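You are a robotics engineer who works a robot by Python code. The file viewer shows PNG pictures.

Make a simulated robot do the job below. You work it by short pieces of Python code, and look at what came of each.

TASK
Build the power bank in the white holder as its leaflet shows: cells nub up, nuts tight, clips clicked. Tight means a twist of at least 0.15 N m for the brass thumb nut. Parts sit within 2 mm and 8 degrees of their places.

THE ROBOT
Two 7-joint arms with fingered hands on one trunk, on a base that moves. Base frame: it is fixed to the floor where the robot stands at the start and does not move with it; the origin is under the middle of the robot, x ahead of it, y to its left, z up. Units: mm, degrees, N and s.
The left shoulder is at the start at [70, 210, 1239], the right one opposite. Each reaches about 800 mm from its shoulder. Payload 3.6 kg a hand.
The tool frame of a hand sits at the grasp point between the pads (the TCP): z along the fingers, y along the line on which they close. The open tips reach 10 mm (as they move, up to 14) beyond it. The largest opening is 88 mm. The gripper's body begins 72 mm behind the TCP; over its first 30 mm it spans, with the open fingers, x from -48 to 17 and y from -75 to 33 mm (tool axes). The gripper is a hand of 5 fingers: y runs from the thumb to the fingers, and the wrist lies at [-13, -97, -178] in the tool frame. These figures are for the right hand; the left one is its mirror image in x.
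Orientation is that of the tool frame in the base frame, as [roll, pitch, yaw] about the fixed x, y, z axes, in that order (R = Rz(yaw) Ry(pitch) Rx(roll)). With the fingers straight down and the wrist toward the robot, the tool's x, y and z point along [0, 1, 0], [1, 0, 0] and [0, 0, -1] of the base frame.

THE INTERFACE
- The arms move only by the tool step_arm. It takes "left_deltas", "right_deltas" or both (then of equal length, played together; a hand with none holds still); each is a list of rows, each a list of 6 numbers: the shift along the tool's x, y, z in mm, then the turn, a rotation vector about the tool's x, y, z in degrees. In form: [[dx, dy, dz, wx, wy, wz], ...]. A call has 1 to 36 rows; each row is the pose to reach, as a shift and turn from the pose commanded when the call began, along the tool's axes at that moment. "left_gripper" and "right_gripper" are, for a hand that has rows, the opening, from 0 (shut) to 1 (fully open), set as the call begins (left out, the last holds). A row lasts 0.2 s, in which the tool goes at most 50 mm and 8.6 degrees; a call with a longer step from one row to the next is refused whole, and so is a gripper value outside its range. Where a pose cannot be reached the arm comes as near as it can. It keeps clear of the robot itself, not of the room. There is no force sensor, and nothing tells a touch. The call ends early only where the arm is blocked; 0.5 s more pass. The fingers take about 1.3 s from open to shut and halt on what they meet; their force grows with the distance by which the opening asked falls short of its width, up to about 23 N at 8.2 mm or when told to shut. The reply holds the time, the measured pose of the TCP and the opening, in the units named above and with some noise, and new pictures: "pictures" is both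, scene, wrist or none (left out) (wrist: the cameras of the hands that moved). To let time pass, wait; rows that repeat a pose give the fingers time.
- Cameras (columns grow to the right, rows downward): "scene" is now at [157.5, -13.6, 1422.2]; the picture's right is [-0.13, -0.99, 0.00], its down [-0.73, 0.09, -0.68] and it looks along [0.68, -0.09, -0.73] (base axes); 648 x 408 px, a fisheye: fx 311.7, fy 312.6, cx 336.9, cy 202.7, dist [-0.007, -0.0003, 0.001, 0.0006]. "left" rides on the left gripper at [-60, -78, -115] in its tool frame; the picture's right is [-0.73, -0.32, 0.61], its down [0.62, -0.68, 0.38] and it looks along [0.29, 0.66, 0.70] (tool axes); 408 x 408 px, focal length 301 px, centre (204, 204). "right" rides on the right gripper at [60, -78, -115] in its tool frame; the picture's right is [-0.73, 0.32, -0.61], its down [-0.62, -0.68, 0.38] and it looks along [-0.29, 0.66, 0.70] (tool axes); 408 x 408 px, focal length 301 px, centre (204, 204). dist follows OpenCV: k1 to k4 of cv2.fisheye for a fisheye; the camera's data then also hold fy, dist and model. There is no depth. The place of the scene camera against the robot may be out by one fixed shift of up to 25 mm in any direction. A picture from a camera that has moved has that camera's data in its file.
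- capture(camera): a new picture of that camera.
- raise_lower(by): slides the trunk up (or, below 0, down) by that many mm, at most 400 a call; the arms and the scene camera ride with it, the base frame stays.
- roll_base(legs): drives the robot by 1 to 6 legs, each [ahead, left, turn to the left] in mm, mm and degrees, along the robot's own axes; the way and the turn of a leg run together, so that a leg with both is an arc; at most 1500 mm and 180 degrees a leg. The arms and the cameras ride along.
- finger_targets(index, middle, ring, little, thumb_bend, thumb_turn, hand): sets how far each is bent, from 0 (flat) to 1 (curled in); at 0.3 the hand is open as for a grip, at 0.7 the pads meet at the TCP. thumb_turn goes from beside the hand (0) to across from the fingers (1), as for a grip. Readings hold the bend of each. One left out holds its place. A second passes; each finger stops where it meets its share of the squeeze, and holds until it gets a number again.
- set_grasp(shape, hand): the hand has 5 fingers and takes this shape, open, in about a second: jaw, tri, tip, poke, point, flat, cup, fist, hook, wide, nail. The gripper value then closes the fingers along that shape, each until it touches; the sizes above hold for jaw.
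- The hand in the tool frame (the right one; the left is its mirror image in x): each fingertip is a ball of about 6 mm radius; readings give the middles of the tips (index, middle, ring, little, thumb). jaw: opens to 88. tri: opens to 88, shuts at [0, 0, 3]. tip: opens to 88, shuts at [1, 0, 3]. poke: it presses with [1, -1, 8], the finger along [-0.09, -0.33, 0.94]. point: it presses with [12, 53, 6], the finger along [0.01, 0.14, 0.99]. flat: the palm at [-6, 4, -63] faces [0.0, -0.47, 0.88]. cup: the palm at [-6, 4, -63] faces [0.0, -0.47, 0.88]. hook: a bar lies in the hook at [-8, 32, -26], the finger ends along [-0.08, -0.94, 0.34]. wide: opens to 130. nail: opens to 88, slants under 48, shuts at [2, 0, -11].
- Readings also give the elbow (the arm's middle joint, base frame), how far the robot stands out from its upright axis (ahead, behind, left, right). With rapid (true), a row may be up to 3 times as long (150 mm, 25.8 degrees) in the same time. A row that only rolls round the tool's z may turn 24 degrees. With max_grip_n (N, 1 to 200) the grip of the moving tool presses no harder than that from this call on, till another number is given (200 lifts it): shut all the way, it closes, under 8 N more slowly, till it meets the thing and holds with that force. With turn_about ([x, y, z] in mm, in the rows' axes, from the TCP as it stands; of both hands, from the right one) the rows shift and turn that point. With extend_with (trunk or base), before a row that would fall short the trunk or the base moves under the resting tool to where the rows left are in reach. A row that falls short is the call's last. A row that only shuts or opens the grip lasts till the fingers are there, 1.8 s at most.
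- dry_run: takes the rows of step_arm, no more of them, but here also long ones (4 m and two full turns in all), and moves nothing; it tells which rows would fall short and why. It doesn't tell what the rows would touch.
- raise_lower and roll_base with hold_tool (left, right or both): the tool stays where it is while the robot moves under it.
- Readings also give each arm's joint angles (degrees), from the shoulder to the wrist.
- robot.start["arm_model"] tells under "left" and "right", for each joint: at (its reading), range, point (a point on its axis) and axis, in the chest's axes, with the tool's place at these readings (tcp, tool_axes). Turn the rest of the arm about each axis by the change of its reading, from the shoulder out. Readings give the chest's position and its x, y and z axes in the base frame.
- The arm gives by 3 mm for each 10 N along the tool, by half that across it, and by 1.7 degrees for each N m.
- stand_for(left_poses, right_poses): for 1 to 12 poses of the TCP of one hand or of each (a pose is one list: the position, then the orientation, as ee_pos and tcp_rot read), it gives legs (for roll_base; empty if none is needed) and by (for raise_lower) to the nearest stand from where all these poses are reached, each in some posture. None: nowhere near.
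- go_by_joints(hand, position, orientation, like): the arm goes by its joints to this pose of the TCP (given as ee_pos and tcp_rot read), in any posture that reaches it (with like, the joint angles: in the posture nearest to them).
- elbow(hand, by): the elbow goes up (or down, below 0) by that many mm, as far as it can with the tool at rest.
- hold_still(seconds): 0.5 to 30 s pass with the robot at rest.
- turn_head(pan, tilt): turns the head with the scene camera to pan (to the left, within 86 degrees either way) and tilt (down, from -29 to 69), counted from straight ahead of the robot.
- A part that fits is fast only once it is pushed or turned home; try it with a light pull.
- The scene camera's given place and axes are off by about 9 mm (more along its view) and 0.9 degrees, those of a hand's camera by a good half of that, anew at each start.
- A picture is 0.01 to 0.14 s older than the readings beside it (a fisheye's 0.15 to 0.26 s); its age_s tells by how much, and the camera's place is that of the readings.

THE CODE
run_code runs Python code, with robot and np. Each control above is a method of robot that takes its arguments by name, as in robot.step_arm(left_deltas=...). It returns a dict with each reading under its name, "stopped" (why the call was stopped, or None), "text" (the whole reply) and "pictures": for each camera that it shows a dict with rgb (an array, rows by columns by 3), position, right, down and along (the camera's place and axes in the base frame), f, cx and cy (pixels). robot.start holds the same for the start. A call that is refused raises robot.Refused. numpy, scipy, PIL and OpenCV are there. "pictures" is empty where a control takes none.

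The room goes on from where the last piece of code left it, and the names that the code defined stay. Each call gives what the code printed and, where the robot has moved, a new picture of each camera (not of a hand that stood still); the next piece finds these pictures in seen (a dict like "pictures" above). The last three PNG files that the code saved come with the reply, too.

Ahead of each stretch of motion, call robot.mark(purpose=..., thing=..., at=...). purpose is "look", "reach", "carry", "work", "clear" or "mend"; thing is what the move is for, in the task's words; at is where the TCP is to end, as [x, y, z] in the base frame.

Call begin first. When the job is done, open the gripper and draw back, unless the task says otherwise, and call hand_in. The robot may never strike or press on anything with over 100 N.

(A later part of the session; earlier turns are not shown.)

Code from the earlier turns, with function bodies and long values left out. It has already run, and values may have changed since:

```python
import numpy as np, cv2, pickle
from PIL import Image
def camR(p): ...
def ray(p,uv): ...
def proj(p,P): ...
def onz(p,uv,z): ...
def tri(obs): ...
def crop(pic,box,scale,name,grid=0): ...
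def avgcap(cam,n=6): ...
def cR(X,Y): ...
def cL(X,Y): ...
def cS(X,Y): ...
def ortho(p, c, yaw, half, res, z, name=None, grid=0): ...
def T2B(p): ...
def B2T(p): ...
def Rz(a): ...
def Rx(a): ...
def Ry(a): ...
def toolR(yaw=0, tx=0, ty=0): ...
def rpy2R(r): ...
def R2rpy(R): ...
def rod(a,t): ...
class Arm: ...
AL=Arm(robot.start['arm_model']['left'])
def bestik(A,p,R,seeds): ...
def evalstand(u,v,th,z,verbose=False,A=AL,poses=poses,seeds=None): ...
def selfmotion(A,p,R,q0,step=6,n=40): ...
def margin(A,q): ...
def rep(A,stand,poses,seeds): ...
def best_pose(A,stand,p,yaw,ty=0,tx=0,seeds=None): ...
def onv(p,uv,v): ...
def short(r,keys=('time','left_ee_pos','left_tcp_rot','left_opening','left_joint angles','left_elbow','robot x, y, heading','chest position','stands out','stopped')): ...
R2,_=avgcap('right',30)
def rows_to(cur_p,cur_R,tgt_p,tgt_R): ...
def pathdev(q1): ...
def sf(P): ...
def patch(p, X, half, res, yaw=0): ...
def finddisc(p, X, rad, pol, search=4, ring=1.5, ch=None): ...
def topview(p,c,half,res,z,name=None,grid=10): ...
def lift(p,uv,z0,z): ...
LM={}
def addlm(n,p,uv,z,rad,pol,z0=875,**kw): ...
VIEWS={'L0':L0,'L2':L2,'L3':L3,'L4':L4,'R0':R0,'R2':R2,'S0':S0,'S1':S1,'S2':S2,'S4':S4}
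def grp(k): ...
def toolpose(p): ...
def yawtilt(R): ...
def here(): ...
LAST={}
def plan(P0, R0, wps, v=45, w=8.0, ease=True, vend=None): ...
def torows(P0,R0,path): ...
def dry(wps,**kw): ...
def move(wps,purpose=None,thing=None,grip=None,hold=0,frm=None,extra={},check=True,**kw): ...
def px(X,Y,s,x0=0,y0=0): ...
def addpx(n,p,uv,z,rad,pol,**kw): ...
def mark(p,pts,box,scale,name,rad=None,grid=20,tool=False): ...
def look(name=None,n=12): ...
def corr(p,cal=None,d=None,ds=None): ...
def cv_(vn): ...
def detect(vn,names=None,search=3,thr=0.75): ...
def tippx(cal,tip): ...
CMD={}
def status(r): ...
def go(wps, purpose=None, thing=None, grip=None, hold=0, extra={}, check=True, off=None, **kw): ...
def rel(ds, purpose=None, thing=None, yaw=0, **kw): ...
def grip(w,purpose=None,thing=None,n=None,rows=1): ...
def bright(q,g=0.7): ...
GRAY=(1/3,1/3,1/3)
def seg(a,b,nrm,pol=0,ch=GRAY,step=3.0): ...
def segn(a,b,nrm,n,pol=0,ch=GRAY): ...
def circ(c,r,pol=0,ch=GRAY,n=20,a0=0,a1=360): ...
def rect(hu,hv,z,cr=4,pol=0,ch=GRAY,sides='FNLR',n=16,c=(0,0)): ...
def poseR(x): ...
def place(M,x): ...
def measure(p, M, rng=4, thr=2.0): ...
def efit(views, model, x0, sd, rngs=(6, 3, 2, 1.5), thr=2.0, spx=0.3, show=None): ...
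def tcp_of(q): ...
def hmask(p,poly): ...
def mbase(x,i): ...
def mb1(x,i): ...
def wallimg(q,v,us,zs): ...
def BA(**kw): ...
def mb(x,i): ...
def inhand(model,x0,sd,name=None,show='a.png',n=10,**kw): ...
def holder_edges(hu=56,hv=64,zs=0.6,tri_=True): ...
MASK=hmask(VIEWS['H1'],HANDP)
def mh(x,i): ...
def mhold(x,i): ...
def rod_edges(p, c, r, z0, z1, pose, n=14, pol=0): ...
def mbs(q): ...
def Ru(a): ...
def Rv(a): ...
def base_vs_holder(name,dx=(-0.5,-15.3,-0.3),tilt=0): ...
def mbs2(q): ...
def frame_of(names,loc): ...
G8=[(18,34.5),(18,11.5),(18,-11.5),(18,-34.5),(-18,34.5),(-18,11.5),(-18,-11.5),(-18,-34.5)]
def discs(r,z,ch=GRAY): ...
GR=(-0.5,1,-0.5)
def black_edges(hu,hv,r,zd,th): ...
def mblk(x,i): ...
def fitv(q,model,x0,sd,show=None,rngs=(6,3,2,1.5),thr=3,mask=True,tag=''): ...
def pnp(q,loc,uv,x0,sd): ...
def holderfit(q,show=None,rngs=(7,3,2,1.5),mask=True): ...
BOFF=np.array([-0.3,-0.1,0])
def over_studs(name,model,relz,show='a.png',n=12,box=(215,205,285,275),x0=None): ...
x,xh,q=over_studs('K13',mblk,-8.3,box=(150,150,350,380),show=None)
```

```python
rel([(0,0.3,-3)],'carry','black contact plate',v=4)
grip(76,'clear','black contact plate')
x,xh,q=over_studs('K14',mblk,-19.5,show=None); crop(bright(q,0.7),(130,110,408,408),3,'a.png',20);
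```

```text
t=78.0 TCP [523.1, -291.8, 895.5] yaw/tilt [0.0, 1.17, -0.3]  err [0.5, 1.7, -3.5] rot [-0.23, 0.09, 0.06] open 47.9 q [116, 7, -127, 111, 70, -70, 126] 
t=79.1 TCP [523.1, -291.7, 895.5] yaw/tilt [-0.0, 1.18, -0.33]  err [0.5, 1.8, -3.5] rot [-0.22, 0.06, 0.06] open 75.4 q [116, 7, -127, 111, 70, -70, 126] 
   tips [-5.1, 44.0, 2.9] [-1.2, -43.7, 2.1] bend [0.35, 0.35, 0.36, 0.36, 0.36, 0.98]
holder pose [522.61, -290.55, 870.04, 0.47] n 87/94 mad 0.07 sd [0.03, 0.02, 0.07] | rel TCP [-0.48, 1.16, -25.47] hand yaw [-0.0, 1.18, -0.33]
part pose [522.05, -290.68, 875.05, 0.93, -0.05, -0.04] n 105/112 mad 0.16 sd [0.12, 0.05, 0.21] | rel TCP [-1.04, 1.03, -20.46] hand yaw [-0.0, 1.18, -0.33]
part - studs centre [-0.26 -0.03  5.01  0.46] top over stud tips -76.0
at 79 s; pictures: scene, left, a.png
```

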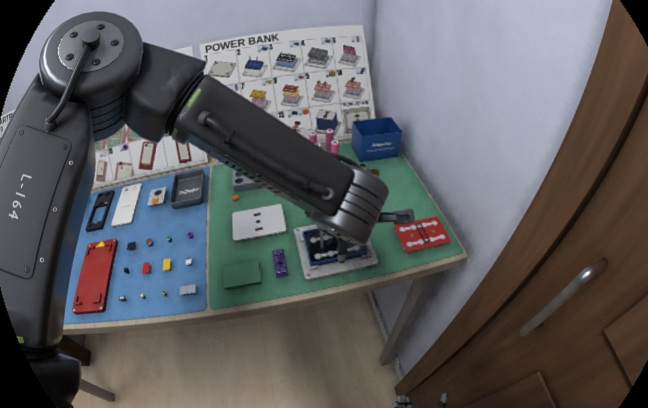

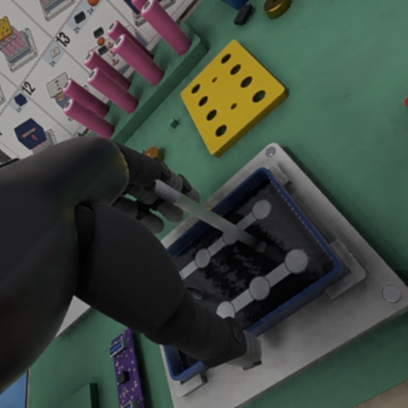

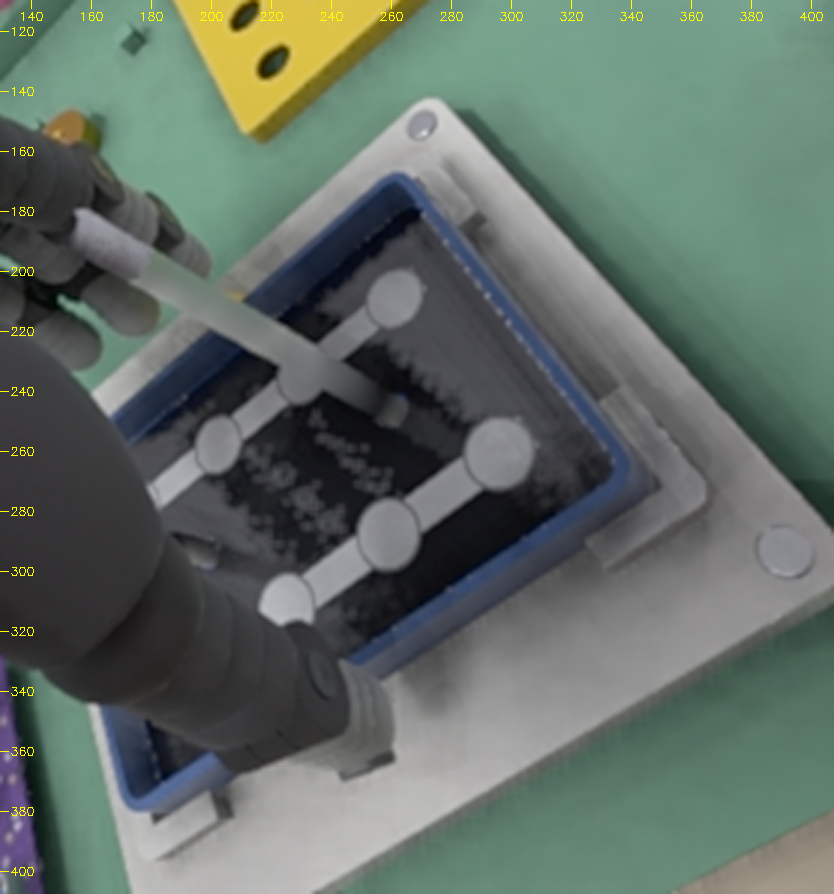

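```python
PP={'gray':((768,-147,880),-91,0),'cellBR':((808,-352,920),-30,0),'cellBR0':((808,-352,920),0,0),'cellFL0':((759,-229,920),0,0),'yellow':((659,-351,872),-92,0),'red':((511,-445,873),0,-6),'redhi':((511,-430,970),0,-6),'purple90':((512,-190,872),-90,0),'purple0':((512,-190,872),0,0),'sleeve':((778,-440,935),0,-8),'sleevehi':((778,-440,1000),0,-8),'lid':((612,-161,873),0,0),'lidhi':((612,-161,970),0,0),'hold':((522,-292,900),0,0),'holdhi':((522,-292,1040),0,0),'nutB':((697,-423,872),-60,0)}
for st in [(110,-160,24,1128),(130,-160,22,1128),(150,-160,20,1128),(130,-175,20,1128),(120,-170,24,1128)]:
    print(st,{k:int(best_pose(AL,st,p_,y_,l_)[0]) for k,(p_,y_,l_) in PP.items()})
print(B2T(LAST['r']['chest position']),LAST['r']['robot x, y, heading'])
```

```text
(110, -160, 24, 1128) {'gray': 26, 'cellBR': 33, 'cellBR0': 22, 'cellFL0': 20, 'yellow': 40, 'red': 10, 'redhi': 14, 'purple90': 11, 'purple0': 2, 'sleeve': 18, 'sleevehi': 17, 'lid': 8, 'lidhi': 9, 'hold': 13, 'holdhi': 16, 'nutB': 38}
(130, -160, 22, 1128) {'gray': 28, 'cellBR': 32, 'cellBR0': 20, 'cellFL0': 19, 'yellow': 40, 'red': 7, 'redhi': 11, 'purple90': 9, 'purple0': 1, 'sleeve': 18, 'sleevehi': 16, 'lid': 7, 'lidhi': 10, 'hold': 14, 'holdhi': 17, 'nutB': 36}
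(150, -160, 20, 1128) {'gray': 30, 'cellBR': 31, 'cellBR0': 20, 'cellFL0': 18, 'yellow': 39, 'red': 6, 'redhi': 10, 'purple90': 7, 'purple0': 0, 'sleeve': 16, 'sleevehi': 15, 'lid': 8, 'lidhi': 8, 'hold': 16, 'holdhi': 17, 'nutB': 34}
(130, -175, 20, 1128) {'gray': 27, 'cellBR': 33, 'cellBR0': 20, 'cellFL0': 20, 'yellow': 40, 'red': 8, 'redhi': 11, 'purple90': 9, 'purple0': 0, 'sleeve': 18, 'sleevehi': 16, 'lid': 8, 'lidhi': 10, 'hold': 15, 'holdhi': 17, 'nutB': 36}
(120, -170, 24, 1128) {'gray': 27, 'cellBR': 32, 'cellBR0': 20, 'cellFL0': 19, 'yellow': 40, 'red': 11, 'redhi': 14, 'purple90': 9, 'purple0': -1, 'sleeve': 21, 'sleevehi': 20, 'lid': 7, 'lidhi': 8, 'hold': 13, 'holdhi': 16, 'nutB': 39}
[  63.00782054 -155.90081639 1128.3       ] [104.8, -130.4, 0.1]
at 79 s; pictures: none, as the robot has not moved
```

```python
P0=CMD['P']+CMD['off']
go([(P0+[0,0,40],CMD['R'],25),(P0+[0,3,75],CMD['R'],30),(P0+[15,45,105],toolR(-15),35)],'clear','black contact plate',grip=84)
h0=LAST['r']['robot x, y, heading'][2]
robot.mark(purpose='reach',thing='grey cell cradle',at=T2B([768,-147,930]).round().tolist())
r=robot.roll_base(legs=[[52,10,-5]]); LAST['r']=r; print(r['robot x, y, heading'],r['stopped'],B2T(r['chest position']))
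Pm,Rm=here(); CMD['R']=Rz(r['robot x, y, heading'][2]-h0)@CMD['R']; CMD['P']=Pm-CMD['off']; status(r)
p=look('G0',12); print(detect('G0',search=6))
gx,sc=frame_of(['g%d'%i for i in range(8)],[(b,-a) for a,b in G8]); print(gx,sc,[LM['g%d'%i]['X'].round(1).tolist() for i in range(8)])
```

```text
t=80.9 TCP [539.6, -246.3, 1002.4] yaw/tilt [-15.05, -0.19, -0.42]  err [2.0, 2.2, -1.6] rot [-0.29, -0.36, -0.05] open 81.2 q [129, 26, -123, 121, 74, -64, 100] 
[160.6, -120.9, -4.7] None [ 118.06858074 -164.74856674 1129.5       ]
t=82.3 TCP [583.2, -295.8, 1000.9] yaw/tilt [-19.98, -0.21, -0.21]  err [0.0, 1.5, -3.0] rot [-0.27, -0.13, -0.18] open 81.2 q [129, 26, -123, 121, 74, -64, 100] 
['y0', 'y1', 'y2', 'y3', 'y4', 'y5', 'y6', 'y7', 'ys0', 'ys1', 'g3', 'c3', 'c7', 'hs1', 'btn', 'nB', 'nA']
[ 763.90407681 -148.89078037  881.14380375   -1.51421332] 1.0009447943049004 [[799.0, -131.9, 881.1], [775.8, -131.2, 881.1], [752.8, -130.6, 881.1], [729.8, -130.0, 881.1], [797.9, -167.7, 881.1], [775.0, -167.2, 881.1], [752.0, -166.6, 881.1], [728.9, -166.0, 881.1]]
at 82 s; pictures: scene, right, left
```

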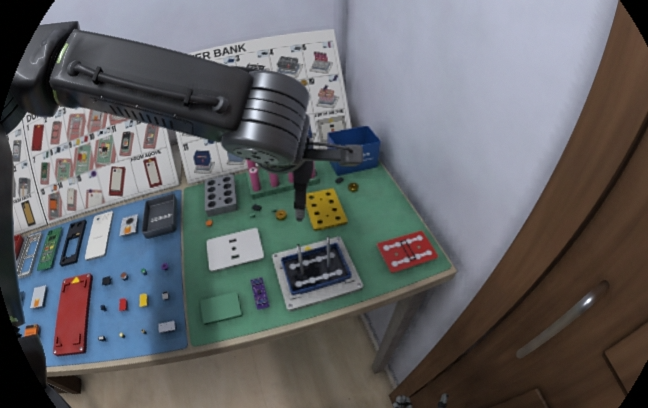

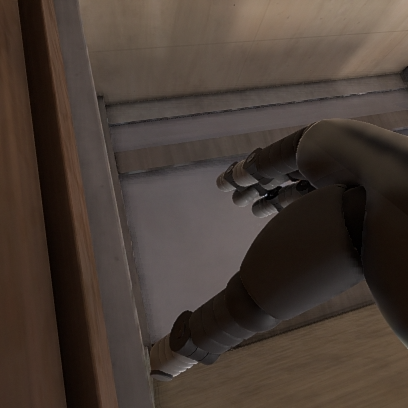

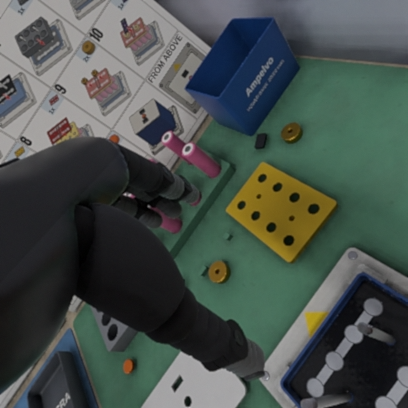

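```python
p=look('G0',30); q=corr(p)
def rectify(q,c_px,size,res,name=None,n=(-0.82,0,0.57),X0=(835,-300,863)):
    n=np.array(n,float); n/=np.linalg.norm(n); o=B2T(q['position']); d=B2T(ray(q,c_px)[0]); C=o+d*((np.array(X0)-o)@n/(d@n))
    up=np.array([n[2],0,-n[0]]); a=np.arange(size[1]/2,-size[1]/2,-res); b=np.arange(size[0]/2,-size[0]/2,-res)
    P=C+a[:,None,None]*up+b[None,:,None]*np.array([0,1.,0]); uv=proj(q,T2B(P.reshape(-1,3))).reshape(len(a),len(b),2).astype(np.float32)
    im=cv2.remap(q['rgb'].astype(np.float32),uv[...,0],uv[...,1],cv2.INTER_LANCZOS4); im=im+1.2*(im-cv2.GaussianBlur(im,(0,0),1.6/res))
    im=np.clip(im*1.3,0,255).astype(np.uint8)
    if name: Image.fromarray(im).save(name)
    return im
rectify(q,(90,60),(250,260),0.27,'b.png')
go([((690,-215,985),toolR(-55)),((760,-149,930),toolR(-91.5))],'reach','grey cell cradle',grip=82)
p=look('G1',16); q=corr(p); print(detect('G1',search=5)); crop(bright(q,0.8),(100,60,408,408),2.6,'a.png',20);
```

```text
t=85.7 TCP [759.5, -151.0, 931.4] yaw/tilt [-91.55, 0.31, -0.47]  err [-0.5, -0.5, -1.6] rot [-0.47, -0.3, -0.05] open 78.1 q [98, 51, -107, 73, 130, -58, -60] 
['y0', 'y1', 'y2', 'y3', 'y4', 'y5', 'y6', 'y7', 'ys0', 'ys1', 'g2', 'g3', 'g5', 'g6', 'g7', 'c0', 'c1', 'c2', 'c3', 'c7', 'nB', 'nA']
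at 86 s; pictures: scene, left, b.png, a.png
```

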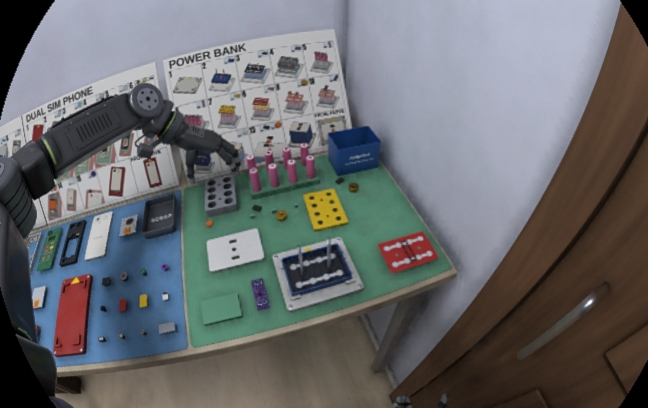

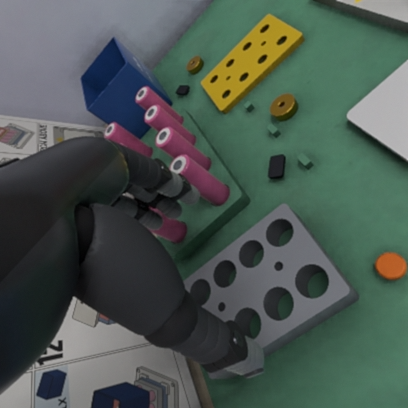

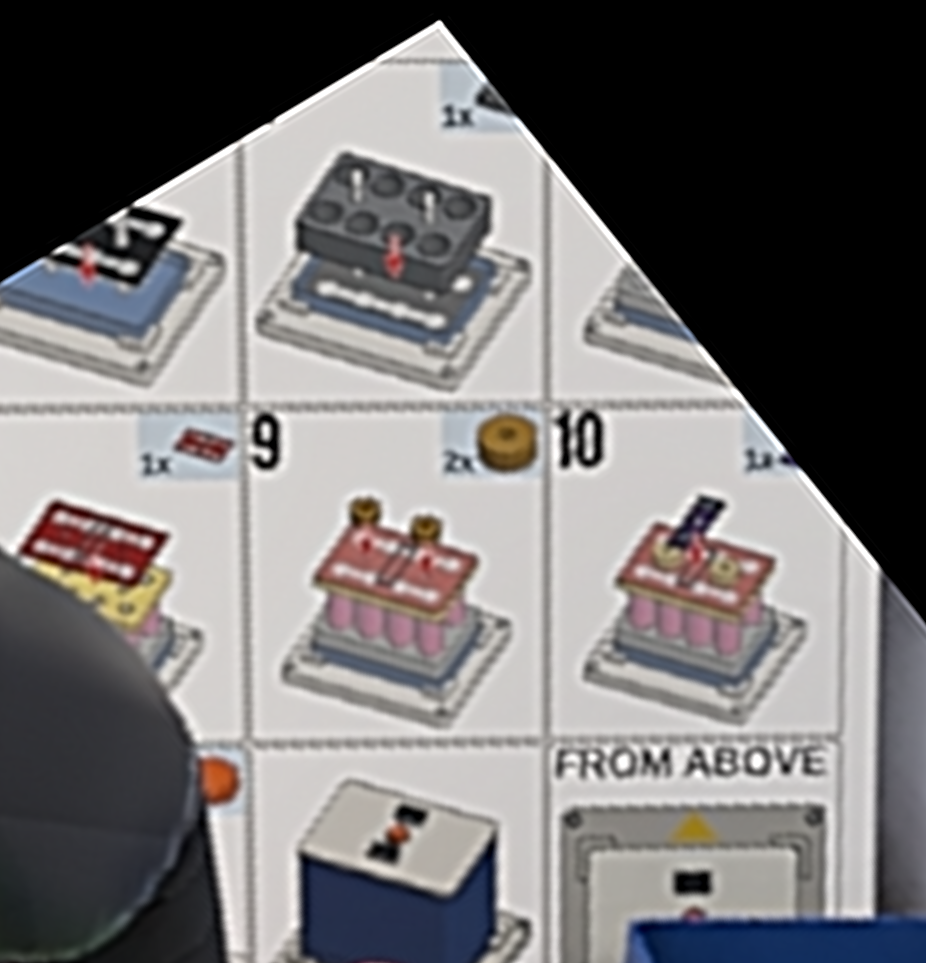

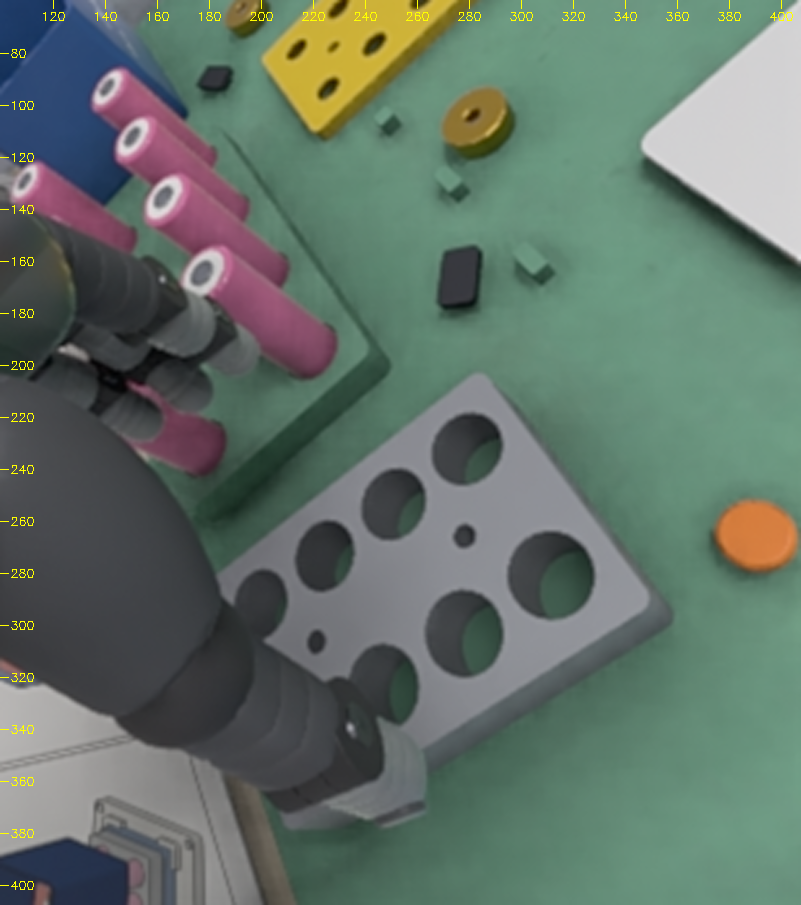

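```python
BA()
def gray_edges(r,rs,hu,hv,th,full=False):
    o=[circ((a,b,0),r,1,GRAY,20) for a,b in G8]+[circ((0,s_*23,0),rs,1,GRAY,12) for s_ in (1,-1)]
    if full:
        o+=[rect(hu,hv,0,4,1,GR,'FR',n=24),rect(hu,hv,-th,4,1,GR,'N',n=24)]
    return np.vstack(o)
vs=[cv_(v) for v in ['G1','K1']]
for k in vs: k['mask']=MASK
x,info=efit(vs[:1],lambda x,i:place(gray_edges(*x[4:9],True),x[:4]),[763.9,-148.9,881.1,-91.5,8.3,2.8,32.6,47.6,18],[3,3,3,2,1,1,.5,1,3],rngs=(4,2,1.5),thr=3,show='a.png'); print(x.round(2),info)
GRY=gray_edges(x[4],x[5],0,0,0)
def mgry(x,i): return place(GRY,x)
```

```text
CAL [-1.27  0.41 -3.04  0.05  0.59 -0.06] +- [0.71 0.57 1.01 0.06 0.05 0.07] tool [ 0.3  -1.87 -2.73]
  K10 17 rms 0.06 [ 0.1  -0.84 -0.35 -0.    0.01 -0.06]
  G0 17 rms 0.08 [-0.03 -0.68  0.07 -0.    0.06  0.05]
  G1 22 rms 0.05 [-0.64  0.76  0.1  -0.03 -0.   -0.14]
{'btn': 867.6, 'c': 926.2, 'g': 881.7, 'hs': 872.1, 'k': 870.2, 'kh': 869.7, 'lid': 870.8, 'nA': 869.8, 'nB': 870.2, 'r': 871.0, 'rh': 870.4, 'st': 939.9, 'y': 868.5}
[ 763.93 -149.13  881.72  -91.53    9.19    2.69   33.87   50.32   18.67] {'n': 190, 'inl': 187, 'mad': 0.07, 'sd': array([0.05, 0.08, 0.16, 0.05, 0.02, 0.06, 0.07, 0.06, 0.34])}
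at 86 s; pictures: a.png
```

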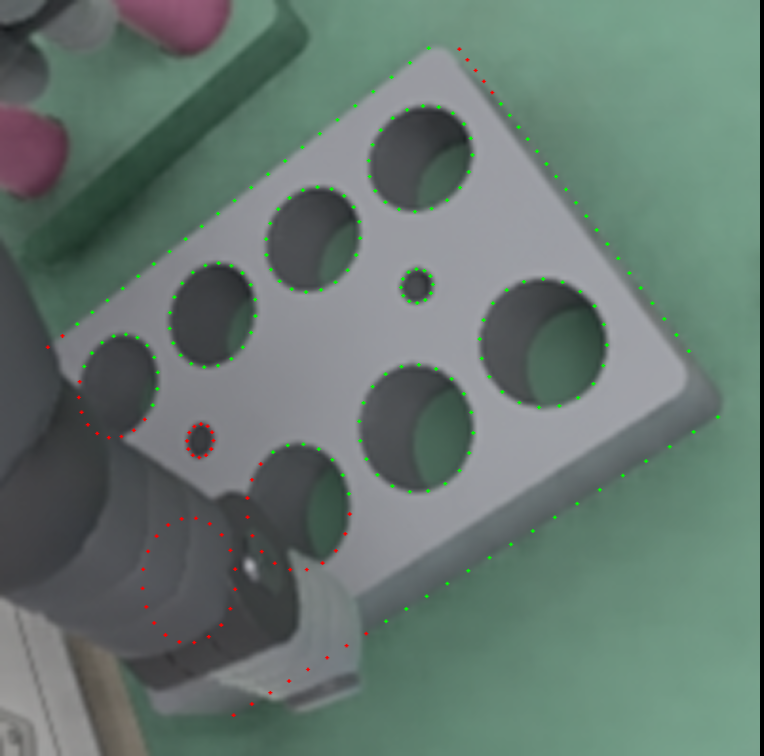

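```python
q=corr(VIEWS['G1']); x=fitv(q,mgry,[763.9,-149,881.7,-91.5],[5,5,5,3]); Pn,Rn=tcp_of(q)
def Ralign(Rn,Rwant): return Rwant@Rn.T@CMD['R']
d=x[:3]+[0,0,-1.5]-Pn; P0=CMD['P']+CMD['off']; Rg=Ralign(Rn,toolR(x[3]))
go([(P0+d*[1,1,0.4],Rg),(P0+d,Rg)],'reach','grey cell cradle',v=18)
p=look('G2',8); q=corr(p); x=fitv(q,mgry,np.r_[tcp_of(q)[0]+[0,0,1.5],-91.5],[5,5,5,3]); d=x[:3]-tcp_of(q)[0]
if np.abs(d[:2]).max()<2.5 and -1<d[2]<4.5:
    grip(0,'reach','grey cell cradle',n=14); print(LAST['r']['left_fingertips'])
    p=look('G3',8); q=corr(p); x=fitv(q,mgry,np.r_[x,0,0],[5,5,5,3,3,3],show='a.png')
```

```text
pose [764.54, -149.84, 881.52, -91.41] n 130/130 mad 0.07 sd [0.05, 0.08, 0.15] | rel TCP [5.04, 1.19, -49.85] hand yaw [-91.55, 0.31, -0.47]
t=86.9 TCP [765.7, -148.9, 880.0] yaw/tilt [-91.69, -0.2, 0.14]  err [0.6, 0.4, -1.7] rot [-0.32, -0.1, -0.34] open 78.1 q [91, 49, -105, 69, 130, -56, -64] 
 pose [764.88, -148.61, 881.78, -91.53] n 102/102 mad 0.11 sd [0.04, 0.08, 0.12] | rel TCP [-0.78, 0.33, 1.79] hand yaw [-91.69, -0.2, 0.14]
t=88.2 TCP [765.2, -149.0, 879.6] yaw/tilt [-91.7, -0.18, 0.16]  err [0.2, 0.3, -2.1] rot [-0.31, -0.12, -0.35] open 65.4 q [91, 49, -105, 69, 130, -56, -64] 
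   tips [-4.5, 38.2, 3.3] [0.2, -37.0, 2.2] bend [0.4, 0.4, 0.41, 0.32, 0.42, 0.99]
[[-4.5, 38.2, 3.3], [10.6, 38.0, 2.4], [23.2, 38.2, -0.5], [36.5, 47.9, -15.9], [0.2, -37.0, 2.2]]
 pose [764.87, -149.27, 881.85, -90.17, 0.04, -0.22] n 101/101 mad 0.11 sd [0.06, 0.12, 0.16] | rel TCP [-0.38, -0.29, 2.27] hand yaw [-91.7, -0.18, 0.16]
at 88 s; pictures: scene, left, a.png
```

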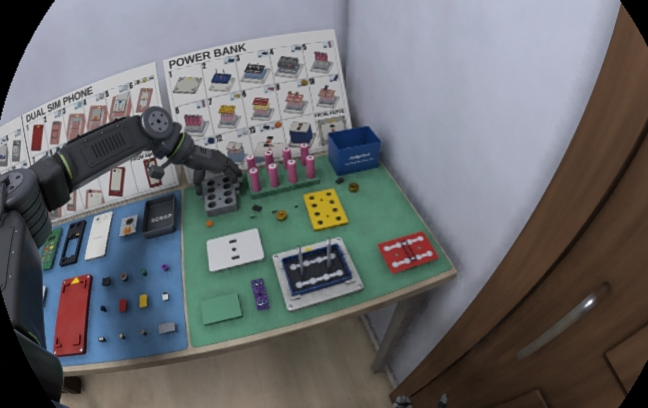

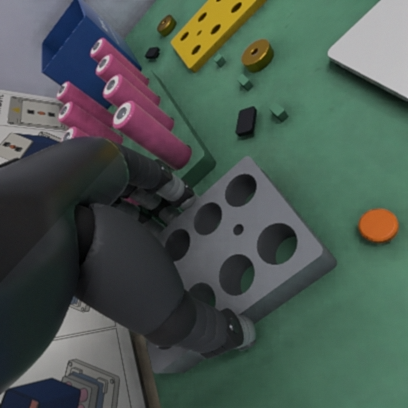

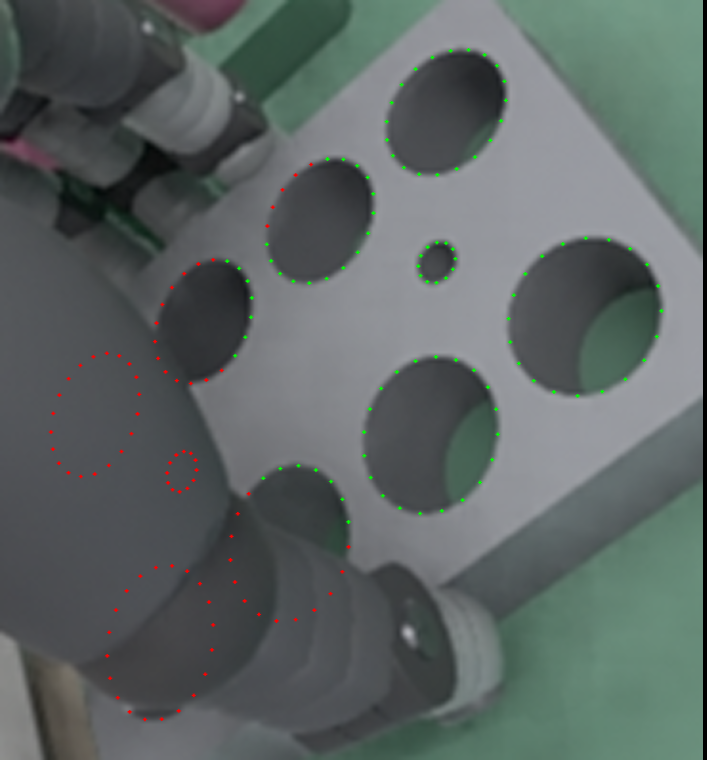

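```python
for k in ['g%d'%i for i in range(8)]+['k%d'%i for i in range(8)]+['kh0','kh1']: LM[k]['gone']=True
P0=CMD['P']+CMD['off']
go([(P0+[-2,3,30],CMD['R'],15),((720,-165,970),toolR(-70)),((600,-255,990),toolR(-20)),((522,-292,978),toolR(-1.0))],'carry','grey cell cradle',v=38)
def over_studs(name,model,rel0,th=0,show='a.png',n=12,yaw0=0.5):
    p=look(name,n); q=corr(p); xh=holderfit(q); x=fitv(q,model,np.r_[tcp_of(q)[0]+rel0,yaw0,0,0],[9,9,9,3,5,5],tag='part',show=show)
    xb=x[:3]+poseR(x)@[0,0,-th]; d=np.r_[xb-xh[:3]-BOFF,x[3]-xh[3]]; print('part bottom - studs centre',d.round(2),'tilt',x[4:].round(2),'bottom over stud tips %.1f'%(d[2]-81),'top %.1f'%(x[2]-xh[2]))
    return x,xh,q,d
x,xh,q,d=over_studs('G4',mgry,[-0.3,-0.4,2.3],18.5)
```

```text
t=92.3 TCP [518.4, -292.5, 979.2] yaw/tilt [-1.25, -0.3, -0.08]  err [-3.6, 1.0, -1.8] rot [-0.3, -0.08, -0.25] open 63.0 q [134, 12, -124, 126, 83, -71, 130] 
holder pose [521.41, -291.98, 870.77, 0.41] n 76/82 mad 0.08 sd [0.04, 0.04, 0.17] | rel TCP [3.0, 0.53, -108.43] hand yaw [-1.25, -0.3, -0.08]
part pose [518.72, -292.6, 981.46, -1.19, -0.17, 0.18] n 90/95 mad 0.12 sd [0.12, 0.06, 0.16] | rel TCP [0.31, -0.1, 2.26] hand yaw [-1.25, -0.3, -0.08]
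part bottom - studs centre [-2.45 -0.58 92.19 -1.6 ] tilt [-0.17  0.18] bottom over stud tips 11.2 top 110.7
at 92 s; pictures: scene, left, a.png
```

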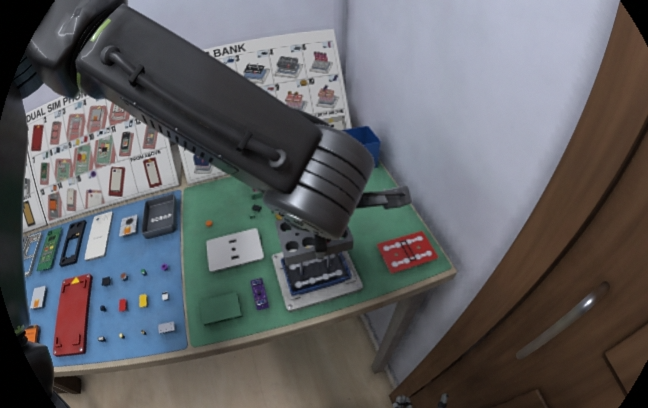

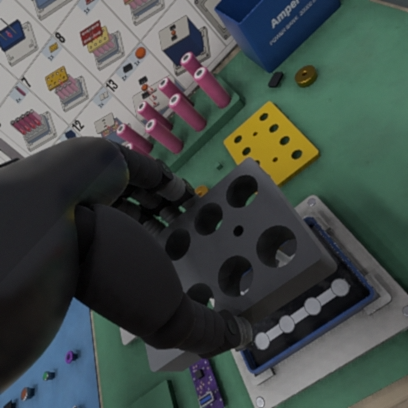

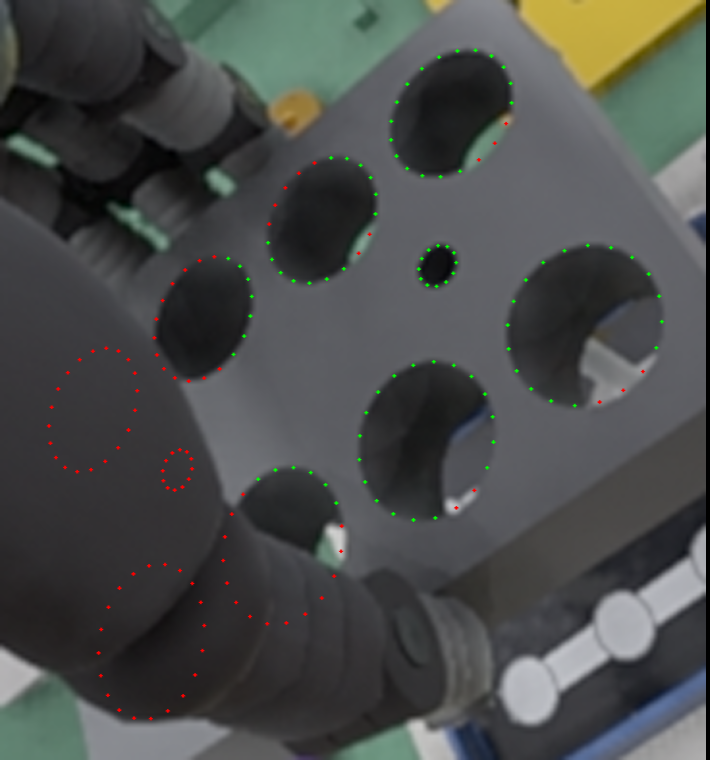

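```python
qk=corr(VIEWS['K14']); xh_=holderfit(qk)
def mbs3(q):
    def m(x,i): return place(np.vstack([rect(35.66,50.7,0,6,1,(0.7,0.3,0),'FR',n=24),rect(33.8,48.7,0,5,1,(0,0,1),'NLR',n=24),rod_edges(q,(0,-23),2.55,10,55,x[:4],n=24)]),x[:4])
    return m
xb=fitv(qk,mbs3(qk),xh_+[-0.3,-0.1,13,0],[1,1,0.3,1],rngs=(2.5,2,1.5),thr=2,tag='base',mask=None,show='b.png'); print((xb-xh_).round(2))
def nudge(d,yaw=0,tilt=(0,0),purpose='carry',thing=None,path=(),**kw):
    P0=CMD['P']+CMD['off']; R=Rz(yaw)@Ru(tilt[0])@Rv(tilt[1])@CMD['R']
    return go([(P0+np.array(a,float),R) for a in path]+[(P0+np.array(d,float),R)],purpose,thing,**kw)
nudge([2.3,0.5,-8.5],1.6,(0.15,-0.15),thing='grey cell cradle',v=6)
x,xh,q,d=over_studs('G5',mgry,[0.3,-0.1,2.3],18.5,show=None)
```

```text
holder pose [522.47, -290.86, 870.33, 0.43] n 87/94 mad 0.07 sd [0.03, 0.02, 0.07] | rel TCP [-0.62, 0.85, -25.18] hand yaw [-0.0, 1.18, -0.33]
base pose [522.06, -291.12, 883.18, 0.4] n 114/132 mad 0.24 sd [0.05, 0.03, 0.09] | rel TCP [-1.04, 0.59, -12.33] hand yaw [-0.0, 1.18, -0.33]
[-0.41 -0.26 12.85 -0.02]
t=93.4 TCP [522.1, -291.4, 971.3] yaw/tilt [0.45, -0.24, -0.32]  err [-2.2, 1.6, -1.2] rot [-0.4, -0.17, -0.15] open 60.7 q [132, 12, -125, 126, 82, -72, 132] 
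holder pose [522.33, -291.61, 871.73, 0.41] n 74/75 mad 0.06 sd [0.04, 0.04, 0.14] | rel TCP [0.25, -0.25, -99.55] hand yaw [0.45, -0.24, -0.32]
part pose [522.36, -291.84, 973.74, 1.03, -0.11, 0.02] n 89/93 mad 0.10 sd [0.12, 0.06, 0.16] | rel TCP [0.28, -0.48, 2.46] hand yaw [0.45, -0.24, -0.32]
part bottom - studs centre [ 0.32 -0.16 83.51  0.62] tilt [-0.11  0.02] bottom over stud tips 2.5 top 102.0
at 93 s; pictures: scene, left, b.png
```

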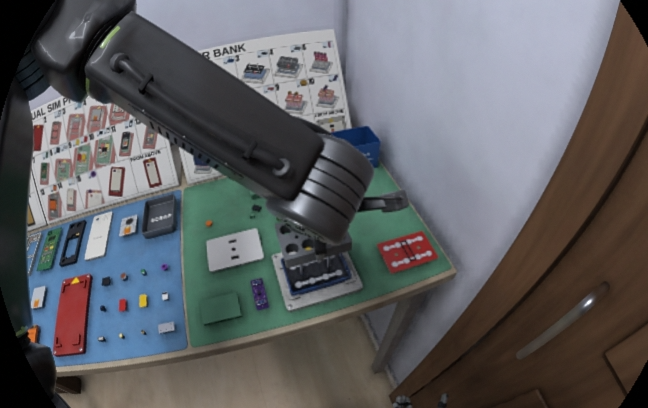

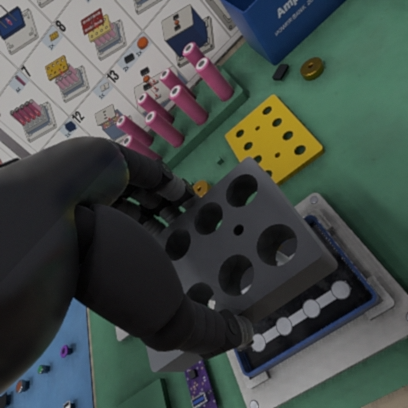

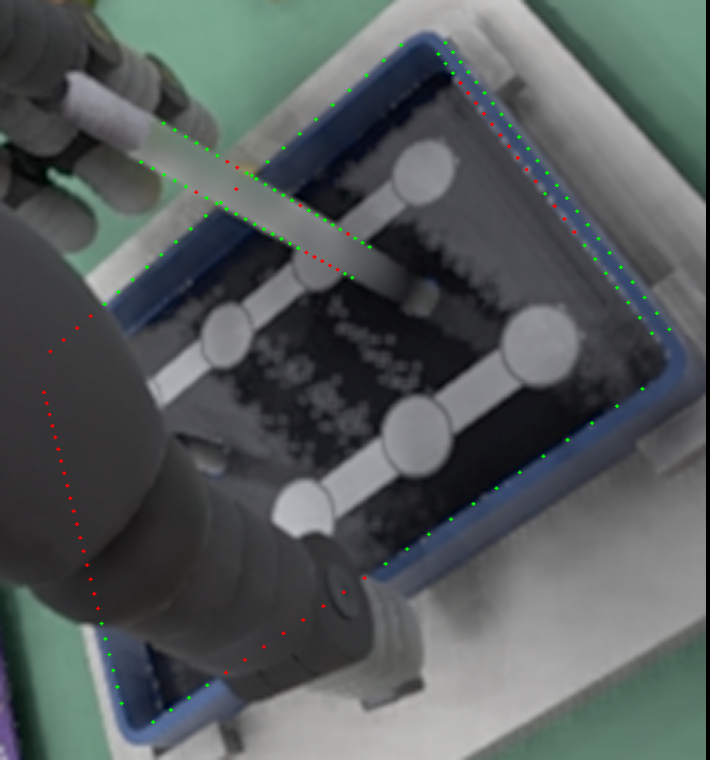

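```python
BOFF=np.array([-0.3,-0.2,0])
nudge([-0.3,0,-8],-0.5,thing='grey cell cradle',path=[(-0.3,0,-1.5)],v=3)
x,xh,q,d=over_studs('G6',mgry,[0.3,-0.3,2.4],18.5,show=None); print(LAST['r']['left_fingertips'])
```

```text
t=94.3 TCP [522.2, -291.5, 962.4] yaw/tilt [-0.04, -0.27, -0.17]  err [-1.8, 1.5, -2.1] rot [-0.42, -0.02, -0.14] open 62.0 q [132, 11, -125, 126, 80, -71, 133] 
holder pose [522.0, -291.61, 870.47, 0.4] n 72/72 mad 0.07 sd [0.04, 0.04, 0.15] | rel TCP [-0.15, -0.11, -91.98] hand yaw [-0.04, -0.27, -0.17]
part pose [522.33, -292.16, 964.8, 0.94, -0.26, 0.25] n 87/91 mad 0.10 sd [0.12, 0.06, 0.16] | rel TCP [0.18, -0.66, 2.35] hand yaw [-0.04, -0.27, -0.17]
part bottom - studs centre [ 0.55 -0.44 75.82  0.54] tilt [-0.26  0.25] bottom over stud tips -5.2 top 94.3
[[-5.4, 37.9, 3.6], [8.7, 37.8, 3.9], [22.2, 38.0, -0.3], [36.4, 46.8, -15.8], [-0.2, -36.5, 3.1]]
at 94 s; pictures: scene, left
```

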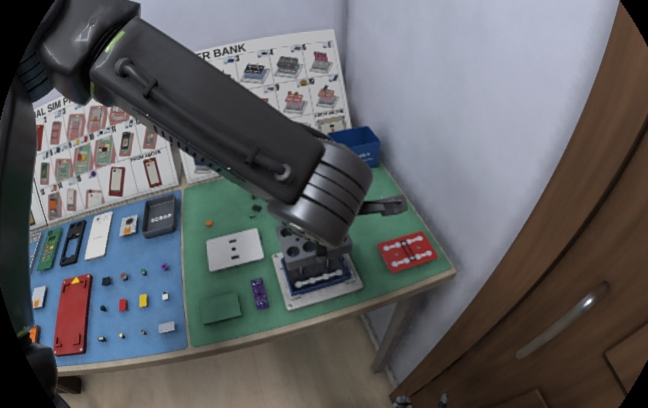

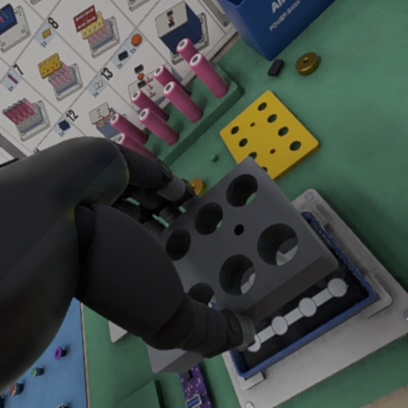

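```python
nudge([-0.5,1.0,-60],-0.3,thing='grey cell cradle',path=[(-0.4,0.4,-8)],v=10)
x,xh,q,d=over_studs('G7',mgry,[0.3,-0.3,2.4],18.5,show=None); print(LAST['r']['left_fingertips'])
```

```text
t=96.4 TCP [522.1, -290.5, 902.4] yaw/tilt [-0.46, -0.1, -0.04]  err [-1.4, 1.5, -2.1] rot [-0.25, 0.1, -0.26] open 64.3 q [124, 7, -131, 125, 70, -70, 141] 
holder pose [522.11, -291.18, 871.42, 0.44] n 73/79 mad 0.07 sd [0.03, 0.03, 0.09] | rel TCP [-0.01, -0.66, -30.94] hand yaw [-0.46, -0.1, -0.04]
part pose [521.83, -291.24, 904.96, 0.63, -0.37, 0.4] n 68/91 mad 0.29 sd [0.17, 0.07, 0.22] | rel TCP [-0.29, -0.72, 2.61] hand yaw [-0.46, -0.1, -0.04]
part bottom - studs centre [-0.11  0.02 15.05  0.2 ] tilt [-0.37  0.4 ] bottom over stud tips -66.0 top 33.5
[[-5.4, 37.9, 3.6], [8.7, 37.8, 3.9], [22.2, 38.0, -0.3], [36.4, 46.8, -15.8], [-0.2, -36.5, 3.1]]
at 96 s; pictures: scene, left
```

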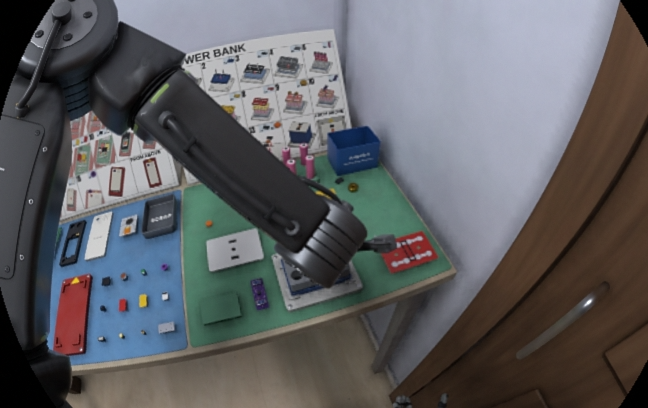

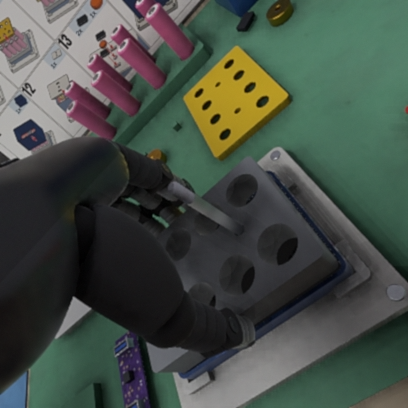

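```python
nudge([0,0,-6.5],thing='grey cell cradle',v=4)
grip(80,'clear','grey cell cradle')
x,xh,q,d=over_studs('G8',mgry,[0,-0.7,-1],18.5,show='a.png')
```

```text
t=97.4 TCP [521.6, -291.9, 895.8] yaw/tilt [-0.43, -0.16, -0.23]  err [-1.9, 0.1, -2.2] rot [-0.31, -0.08, -0.23] open 64.7 q [123, 7, -131, 125, 70, -70, 142] 
t=99.1 TCP [521.5, -291.9, 895.8] yaw/tilt [-0.45, -0.17, -0.23]  err [-2.0, 0.1, -2.2] rot [-0.33, -0.08, -0.25] open 81.0 q [123, 7, -131, 125, 70, -70, 142] 
   tips [-4.8, 46.3, 3.4] [0.3, -45.6, 3.7] bend [0.33, 0.34, 0.34, 0.34, 0.33, 0.98]
holder pose [522.13, -292.04, 871.77, 0.46] n 74/80 mad 0.09 sd [0.04, 0.02, 0.09] | rel TCP [0.59, -0.12, -24.06] hand yaw [-0.45, -0.17, -0.23]
part pose [521.63, -292.53, 897.12, 0.26, -0.26, 0.17] n 81/95 mad 0.23 sd [0.15, 0.06, 0.19] | rel TCP [0.1, -0.6, 1.29] hand yaw [-0.45, -0.17, -0.23]
part bottom - studs centre [-0.25 -0.36  6.85 -0.2 ] tilt [-0.26  0.17] bottom over stud tips -74.1 top 25.4
at 99 s; pictures: scene, left, a.png
```

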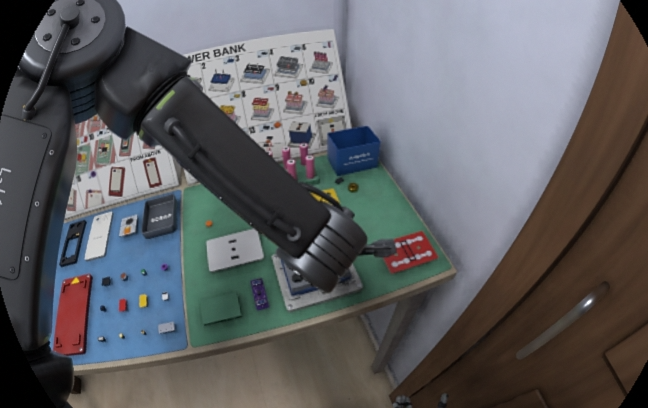

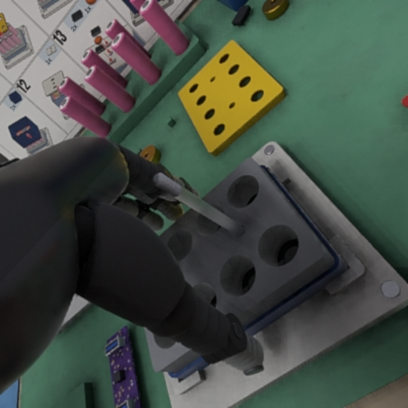

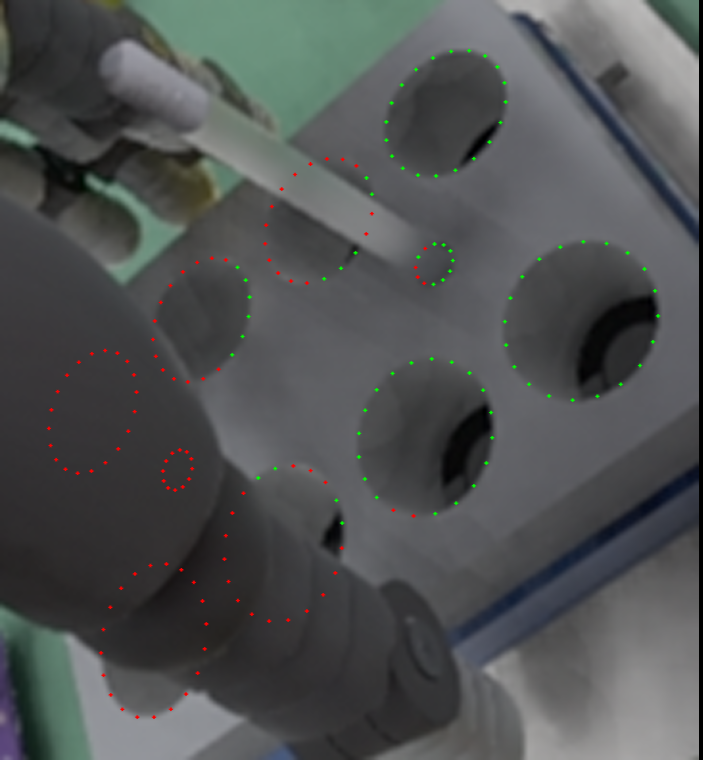

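```python
q1=corr(VIEWS['G1']); q1['mask']=MASK
xg=fitv(q1,mgry,[763.9,-149,881.7,-91.5],[5,5,5,3])
def mdep(x,i): return place(np.vstack([circ((a,b,-x[0]),x[1],-1,(-.5,1,-.5),14,-20,75) for a,b in [(-18,-34.5),(-18,-11.5),(18,-34.5)]]),xg)
print(efit([q1],mdep,[19,9.19],[3,0],rngs=(3,2,1.5),thr=1,show='a.png'))
def mdep2(y,i): return place(np.vstack([circ((a,b,-y[0]),9.19,1,GRAY,12,-20,55) for a,b in [(-18,-34.5),(-18,-11.5)]]+[circ((a,b,-y[1]),5.8,-1,GRAY,12,-10,45) for a,b in [(-18,-34.5),(-18,-11.5)]]),x)
print(efit([q],mdep2,[19.5,20.3],[3,3],rngs=(3,2,1.5),thr=2,show='b.png'))
```

```text
pose [764.54, -149.84, 881.52, -91.41] n 130/130 mad 0.07 sd [0.05, 0.08, 0.15] | rel TCP [5.04, 1.19, -49.85] hand yaw [-91.55, 0.31, -0.47]
(array([19.27274072,  9.19      ]), {'n': 42, 'inl': 42, 'mad': 0.07, 'sd': array([0.08, 0.  ])})
(array([19.49906883, 20.26843022]), {'n': 47, 'inl': 47, 'mad': 0.1, 'sd': array([0.07, 0.07])})
at 99 s; pictures: a.png, b.png
```

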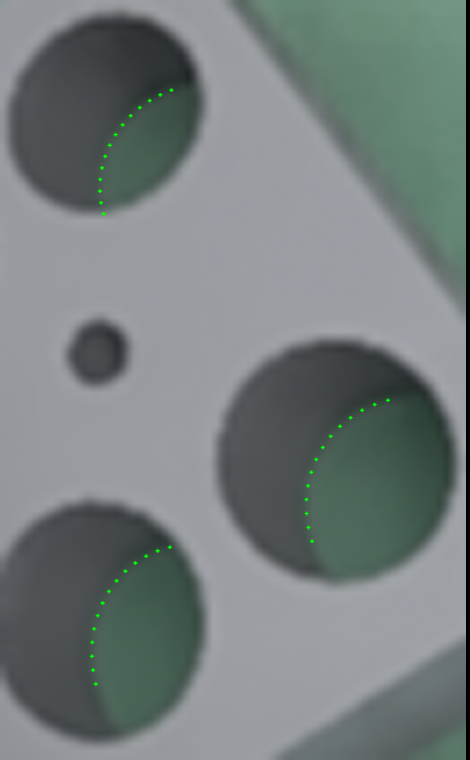

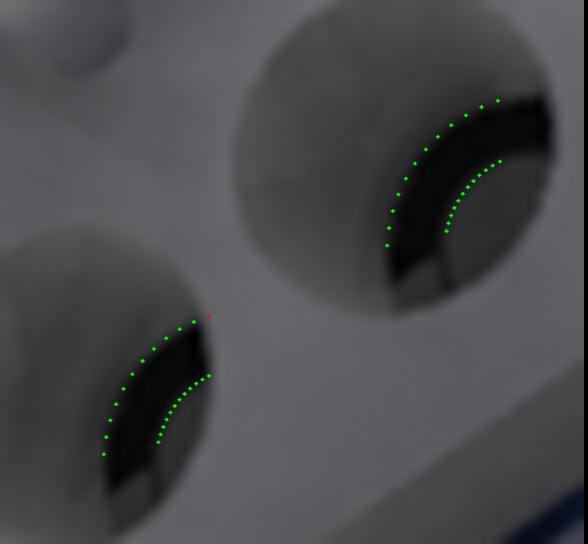

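```python
qa=corr(VIEWS['G0']); qb=corr(VIEWS['G4']); qc=corr(VIEWS['L11']); qd=corr(VIEWS['L4'])
ims=[rectify(qd,(210,12),(90,90),0.25),rectify(corr(R2),(270,45),(90,90),0.25),rectify(qb,(30,122),(90,90),0.25)]
Image.fromarray(np.hstack(ims)).save('b.png')
P0=CMD['P']+CMD['off']; CMD['off']=np.array([-0.5,0.8,-2.0]); P0=CMD['P']+CMD['off']
C0=LM['c0']['X']; print([LM['c%d'%i]['X'].round(1).tolist() for i in range(8)])
go([(P0+[0,0,40],CMD['R'],25),(P0+[0,0,72],CMD['R'],30),((600,-262,990),toolR(-35)),((C0[0]-6,C0[1]+4,968),toolR(-90))],'reach','cell 1',grip=70)
r=robot.set_grasp(shape='tri',hand='left'); status(r)
p=look('C0',12); q=corr(p); print(detect('C0',search=5)); crop(bright(q,0.9),(130,130,408,408),3,'a.png',20);
```

```text
[[751.7, -230.3, 926.2], [752.0, -270.3, 926.2], [752.4, -310.4, 926.2], [752.6, -350.5, 926.2], [799.9, -230.0, 926.2], [800.2, -269.9, 926.2], [800.5, -310.0, 926.2], [800.7, -350.1, 926.2]]
t=102.8 TCP [745.0, -225.6, 968.3] yaw/tilt [-90.3, 0.02, -0.29]  err [-1.2, 1.5, -1.7] rot [-0.29, -0.02, -0.3] open 69.6 q [102, 43, -106, 74, 127, -56, -48] 
t=103.7 TCP [746.7, -224.7, 967.2] yaw/tilt [-90.14, 0.18, -0.25]  err [0.5, 2.4, -2.8] rot [-0.25, -0.18, -0.14] open 81.2 q [102, 43, -106, 74, 127, -56, -48] 
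['y0', 'y1', 'y2', 'y3', 'y4', 'y5', 'y6', 'y7', 'ys0', 'ys1', 'c0', 'c1', 'c3', 'hs1', 'nB', 'nA']
at 104 s; pictures: scene, left, b.png, a.png
```

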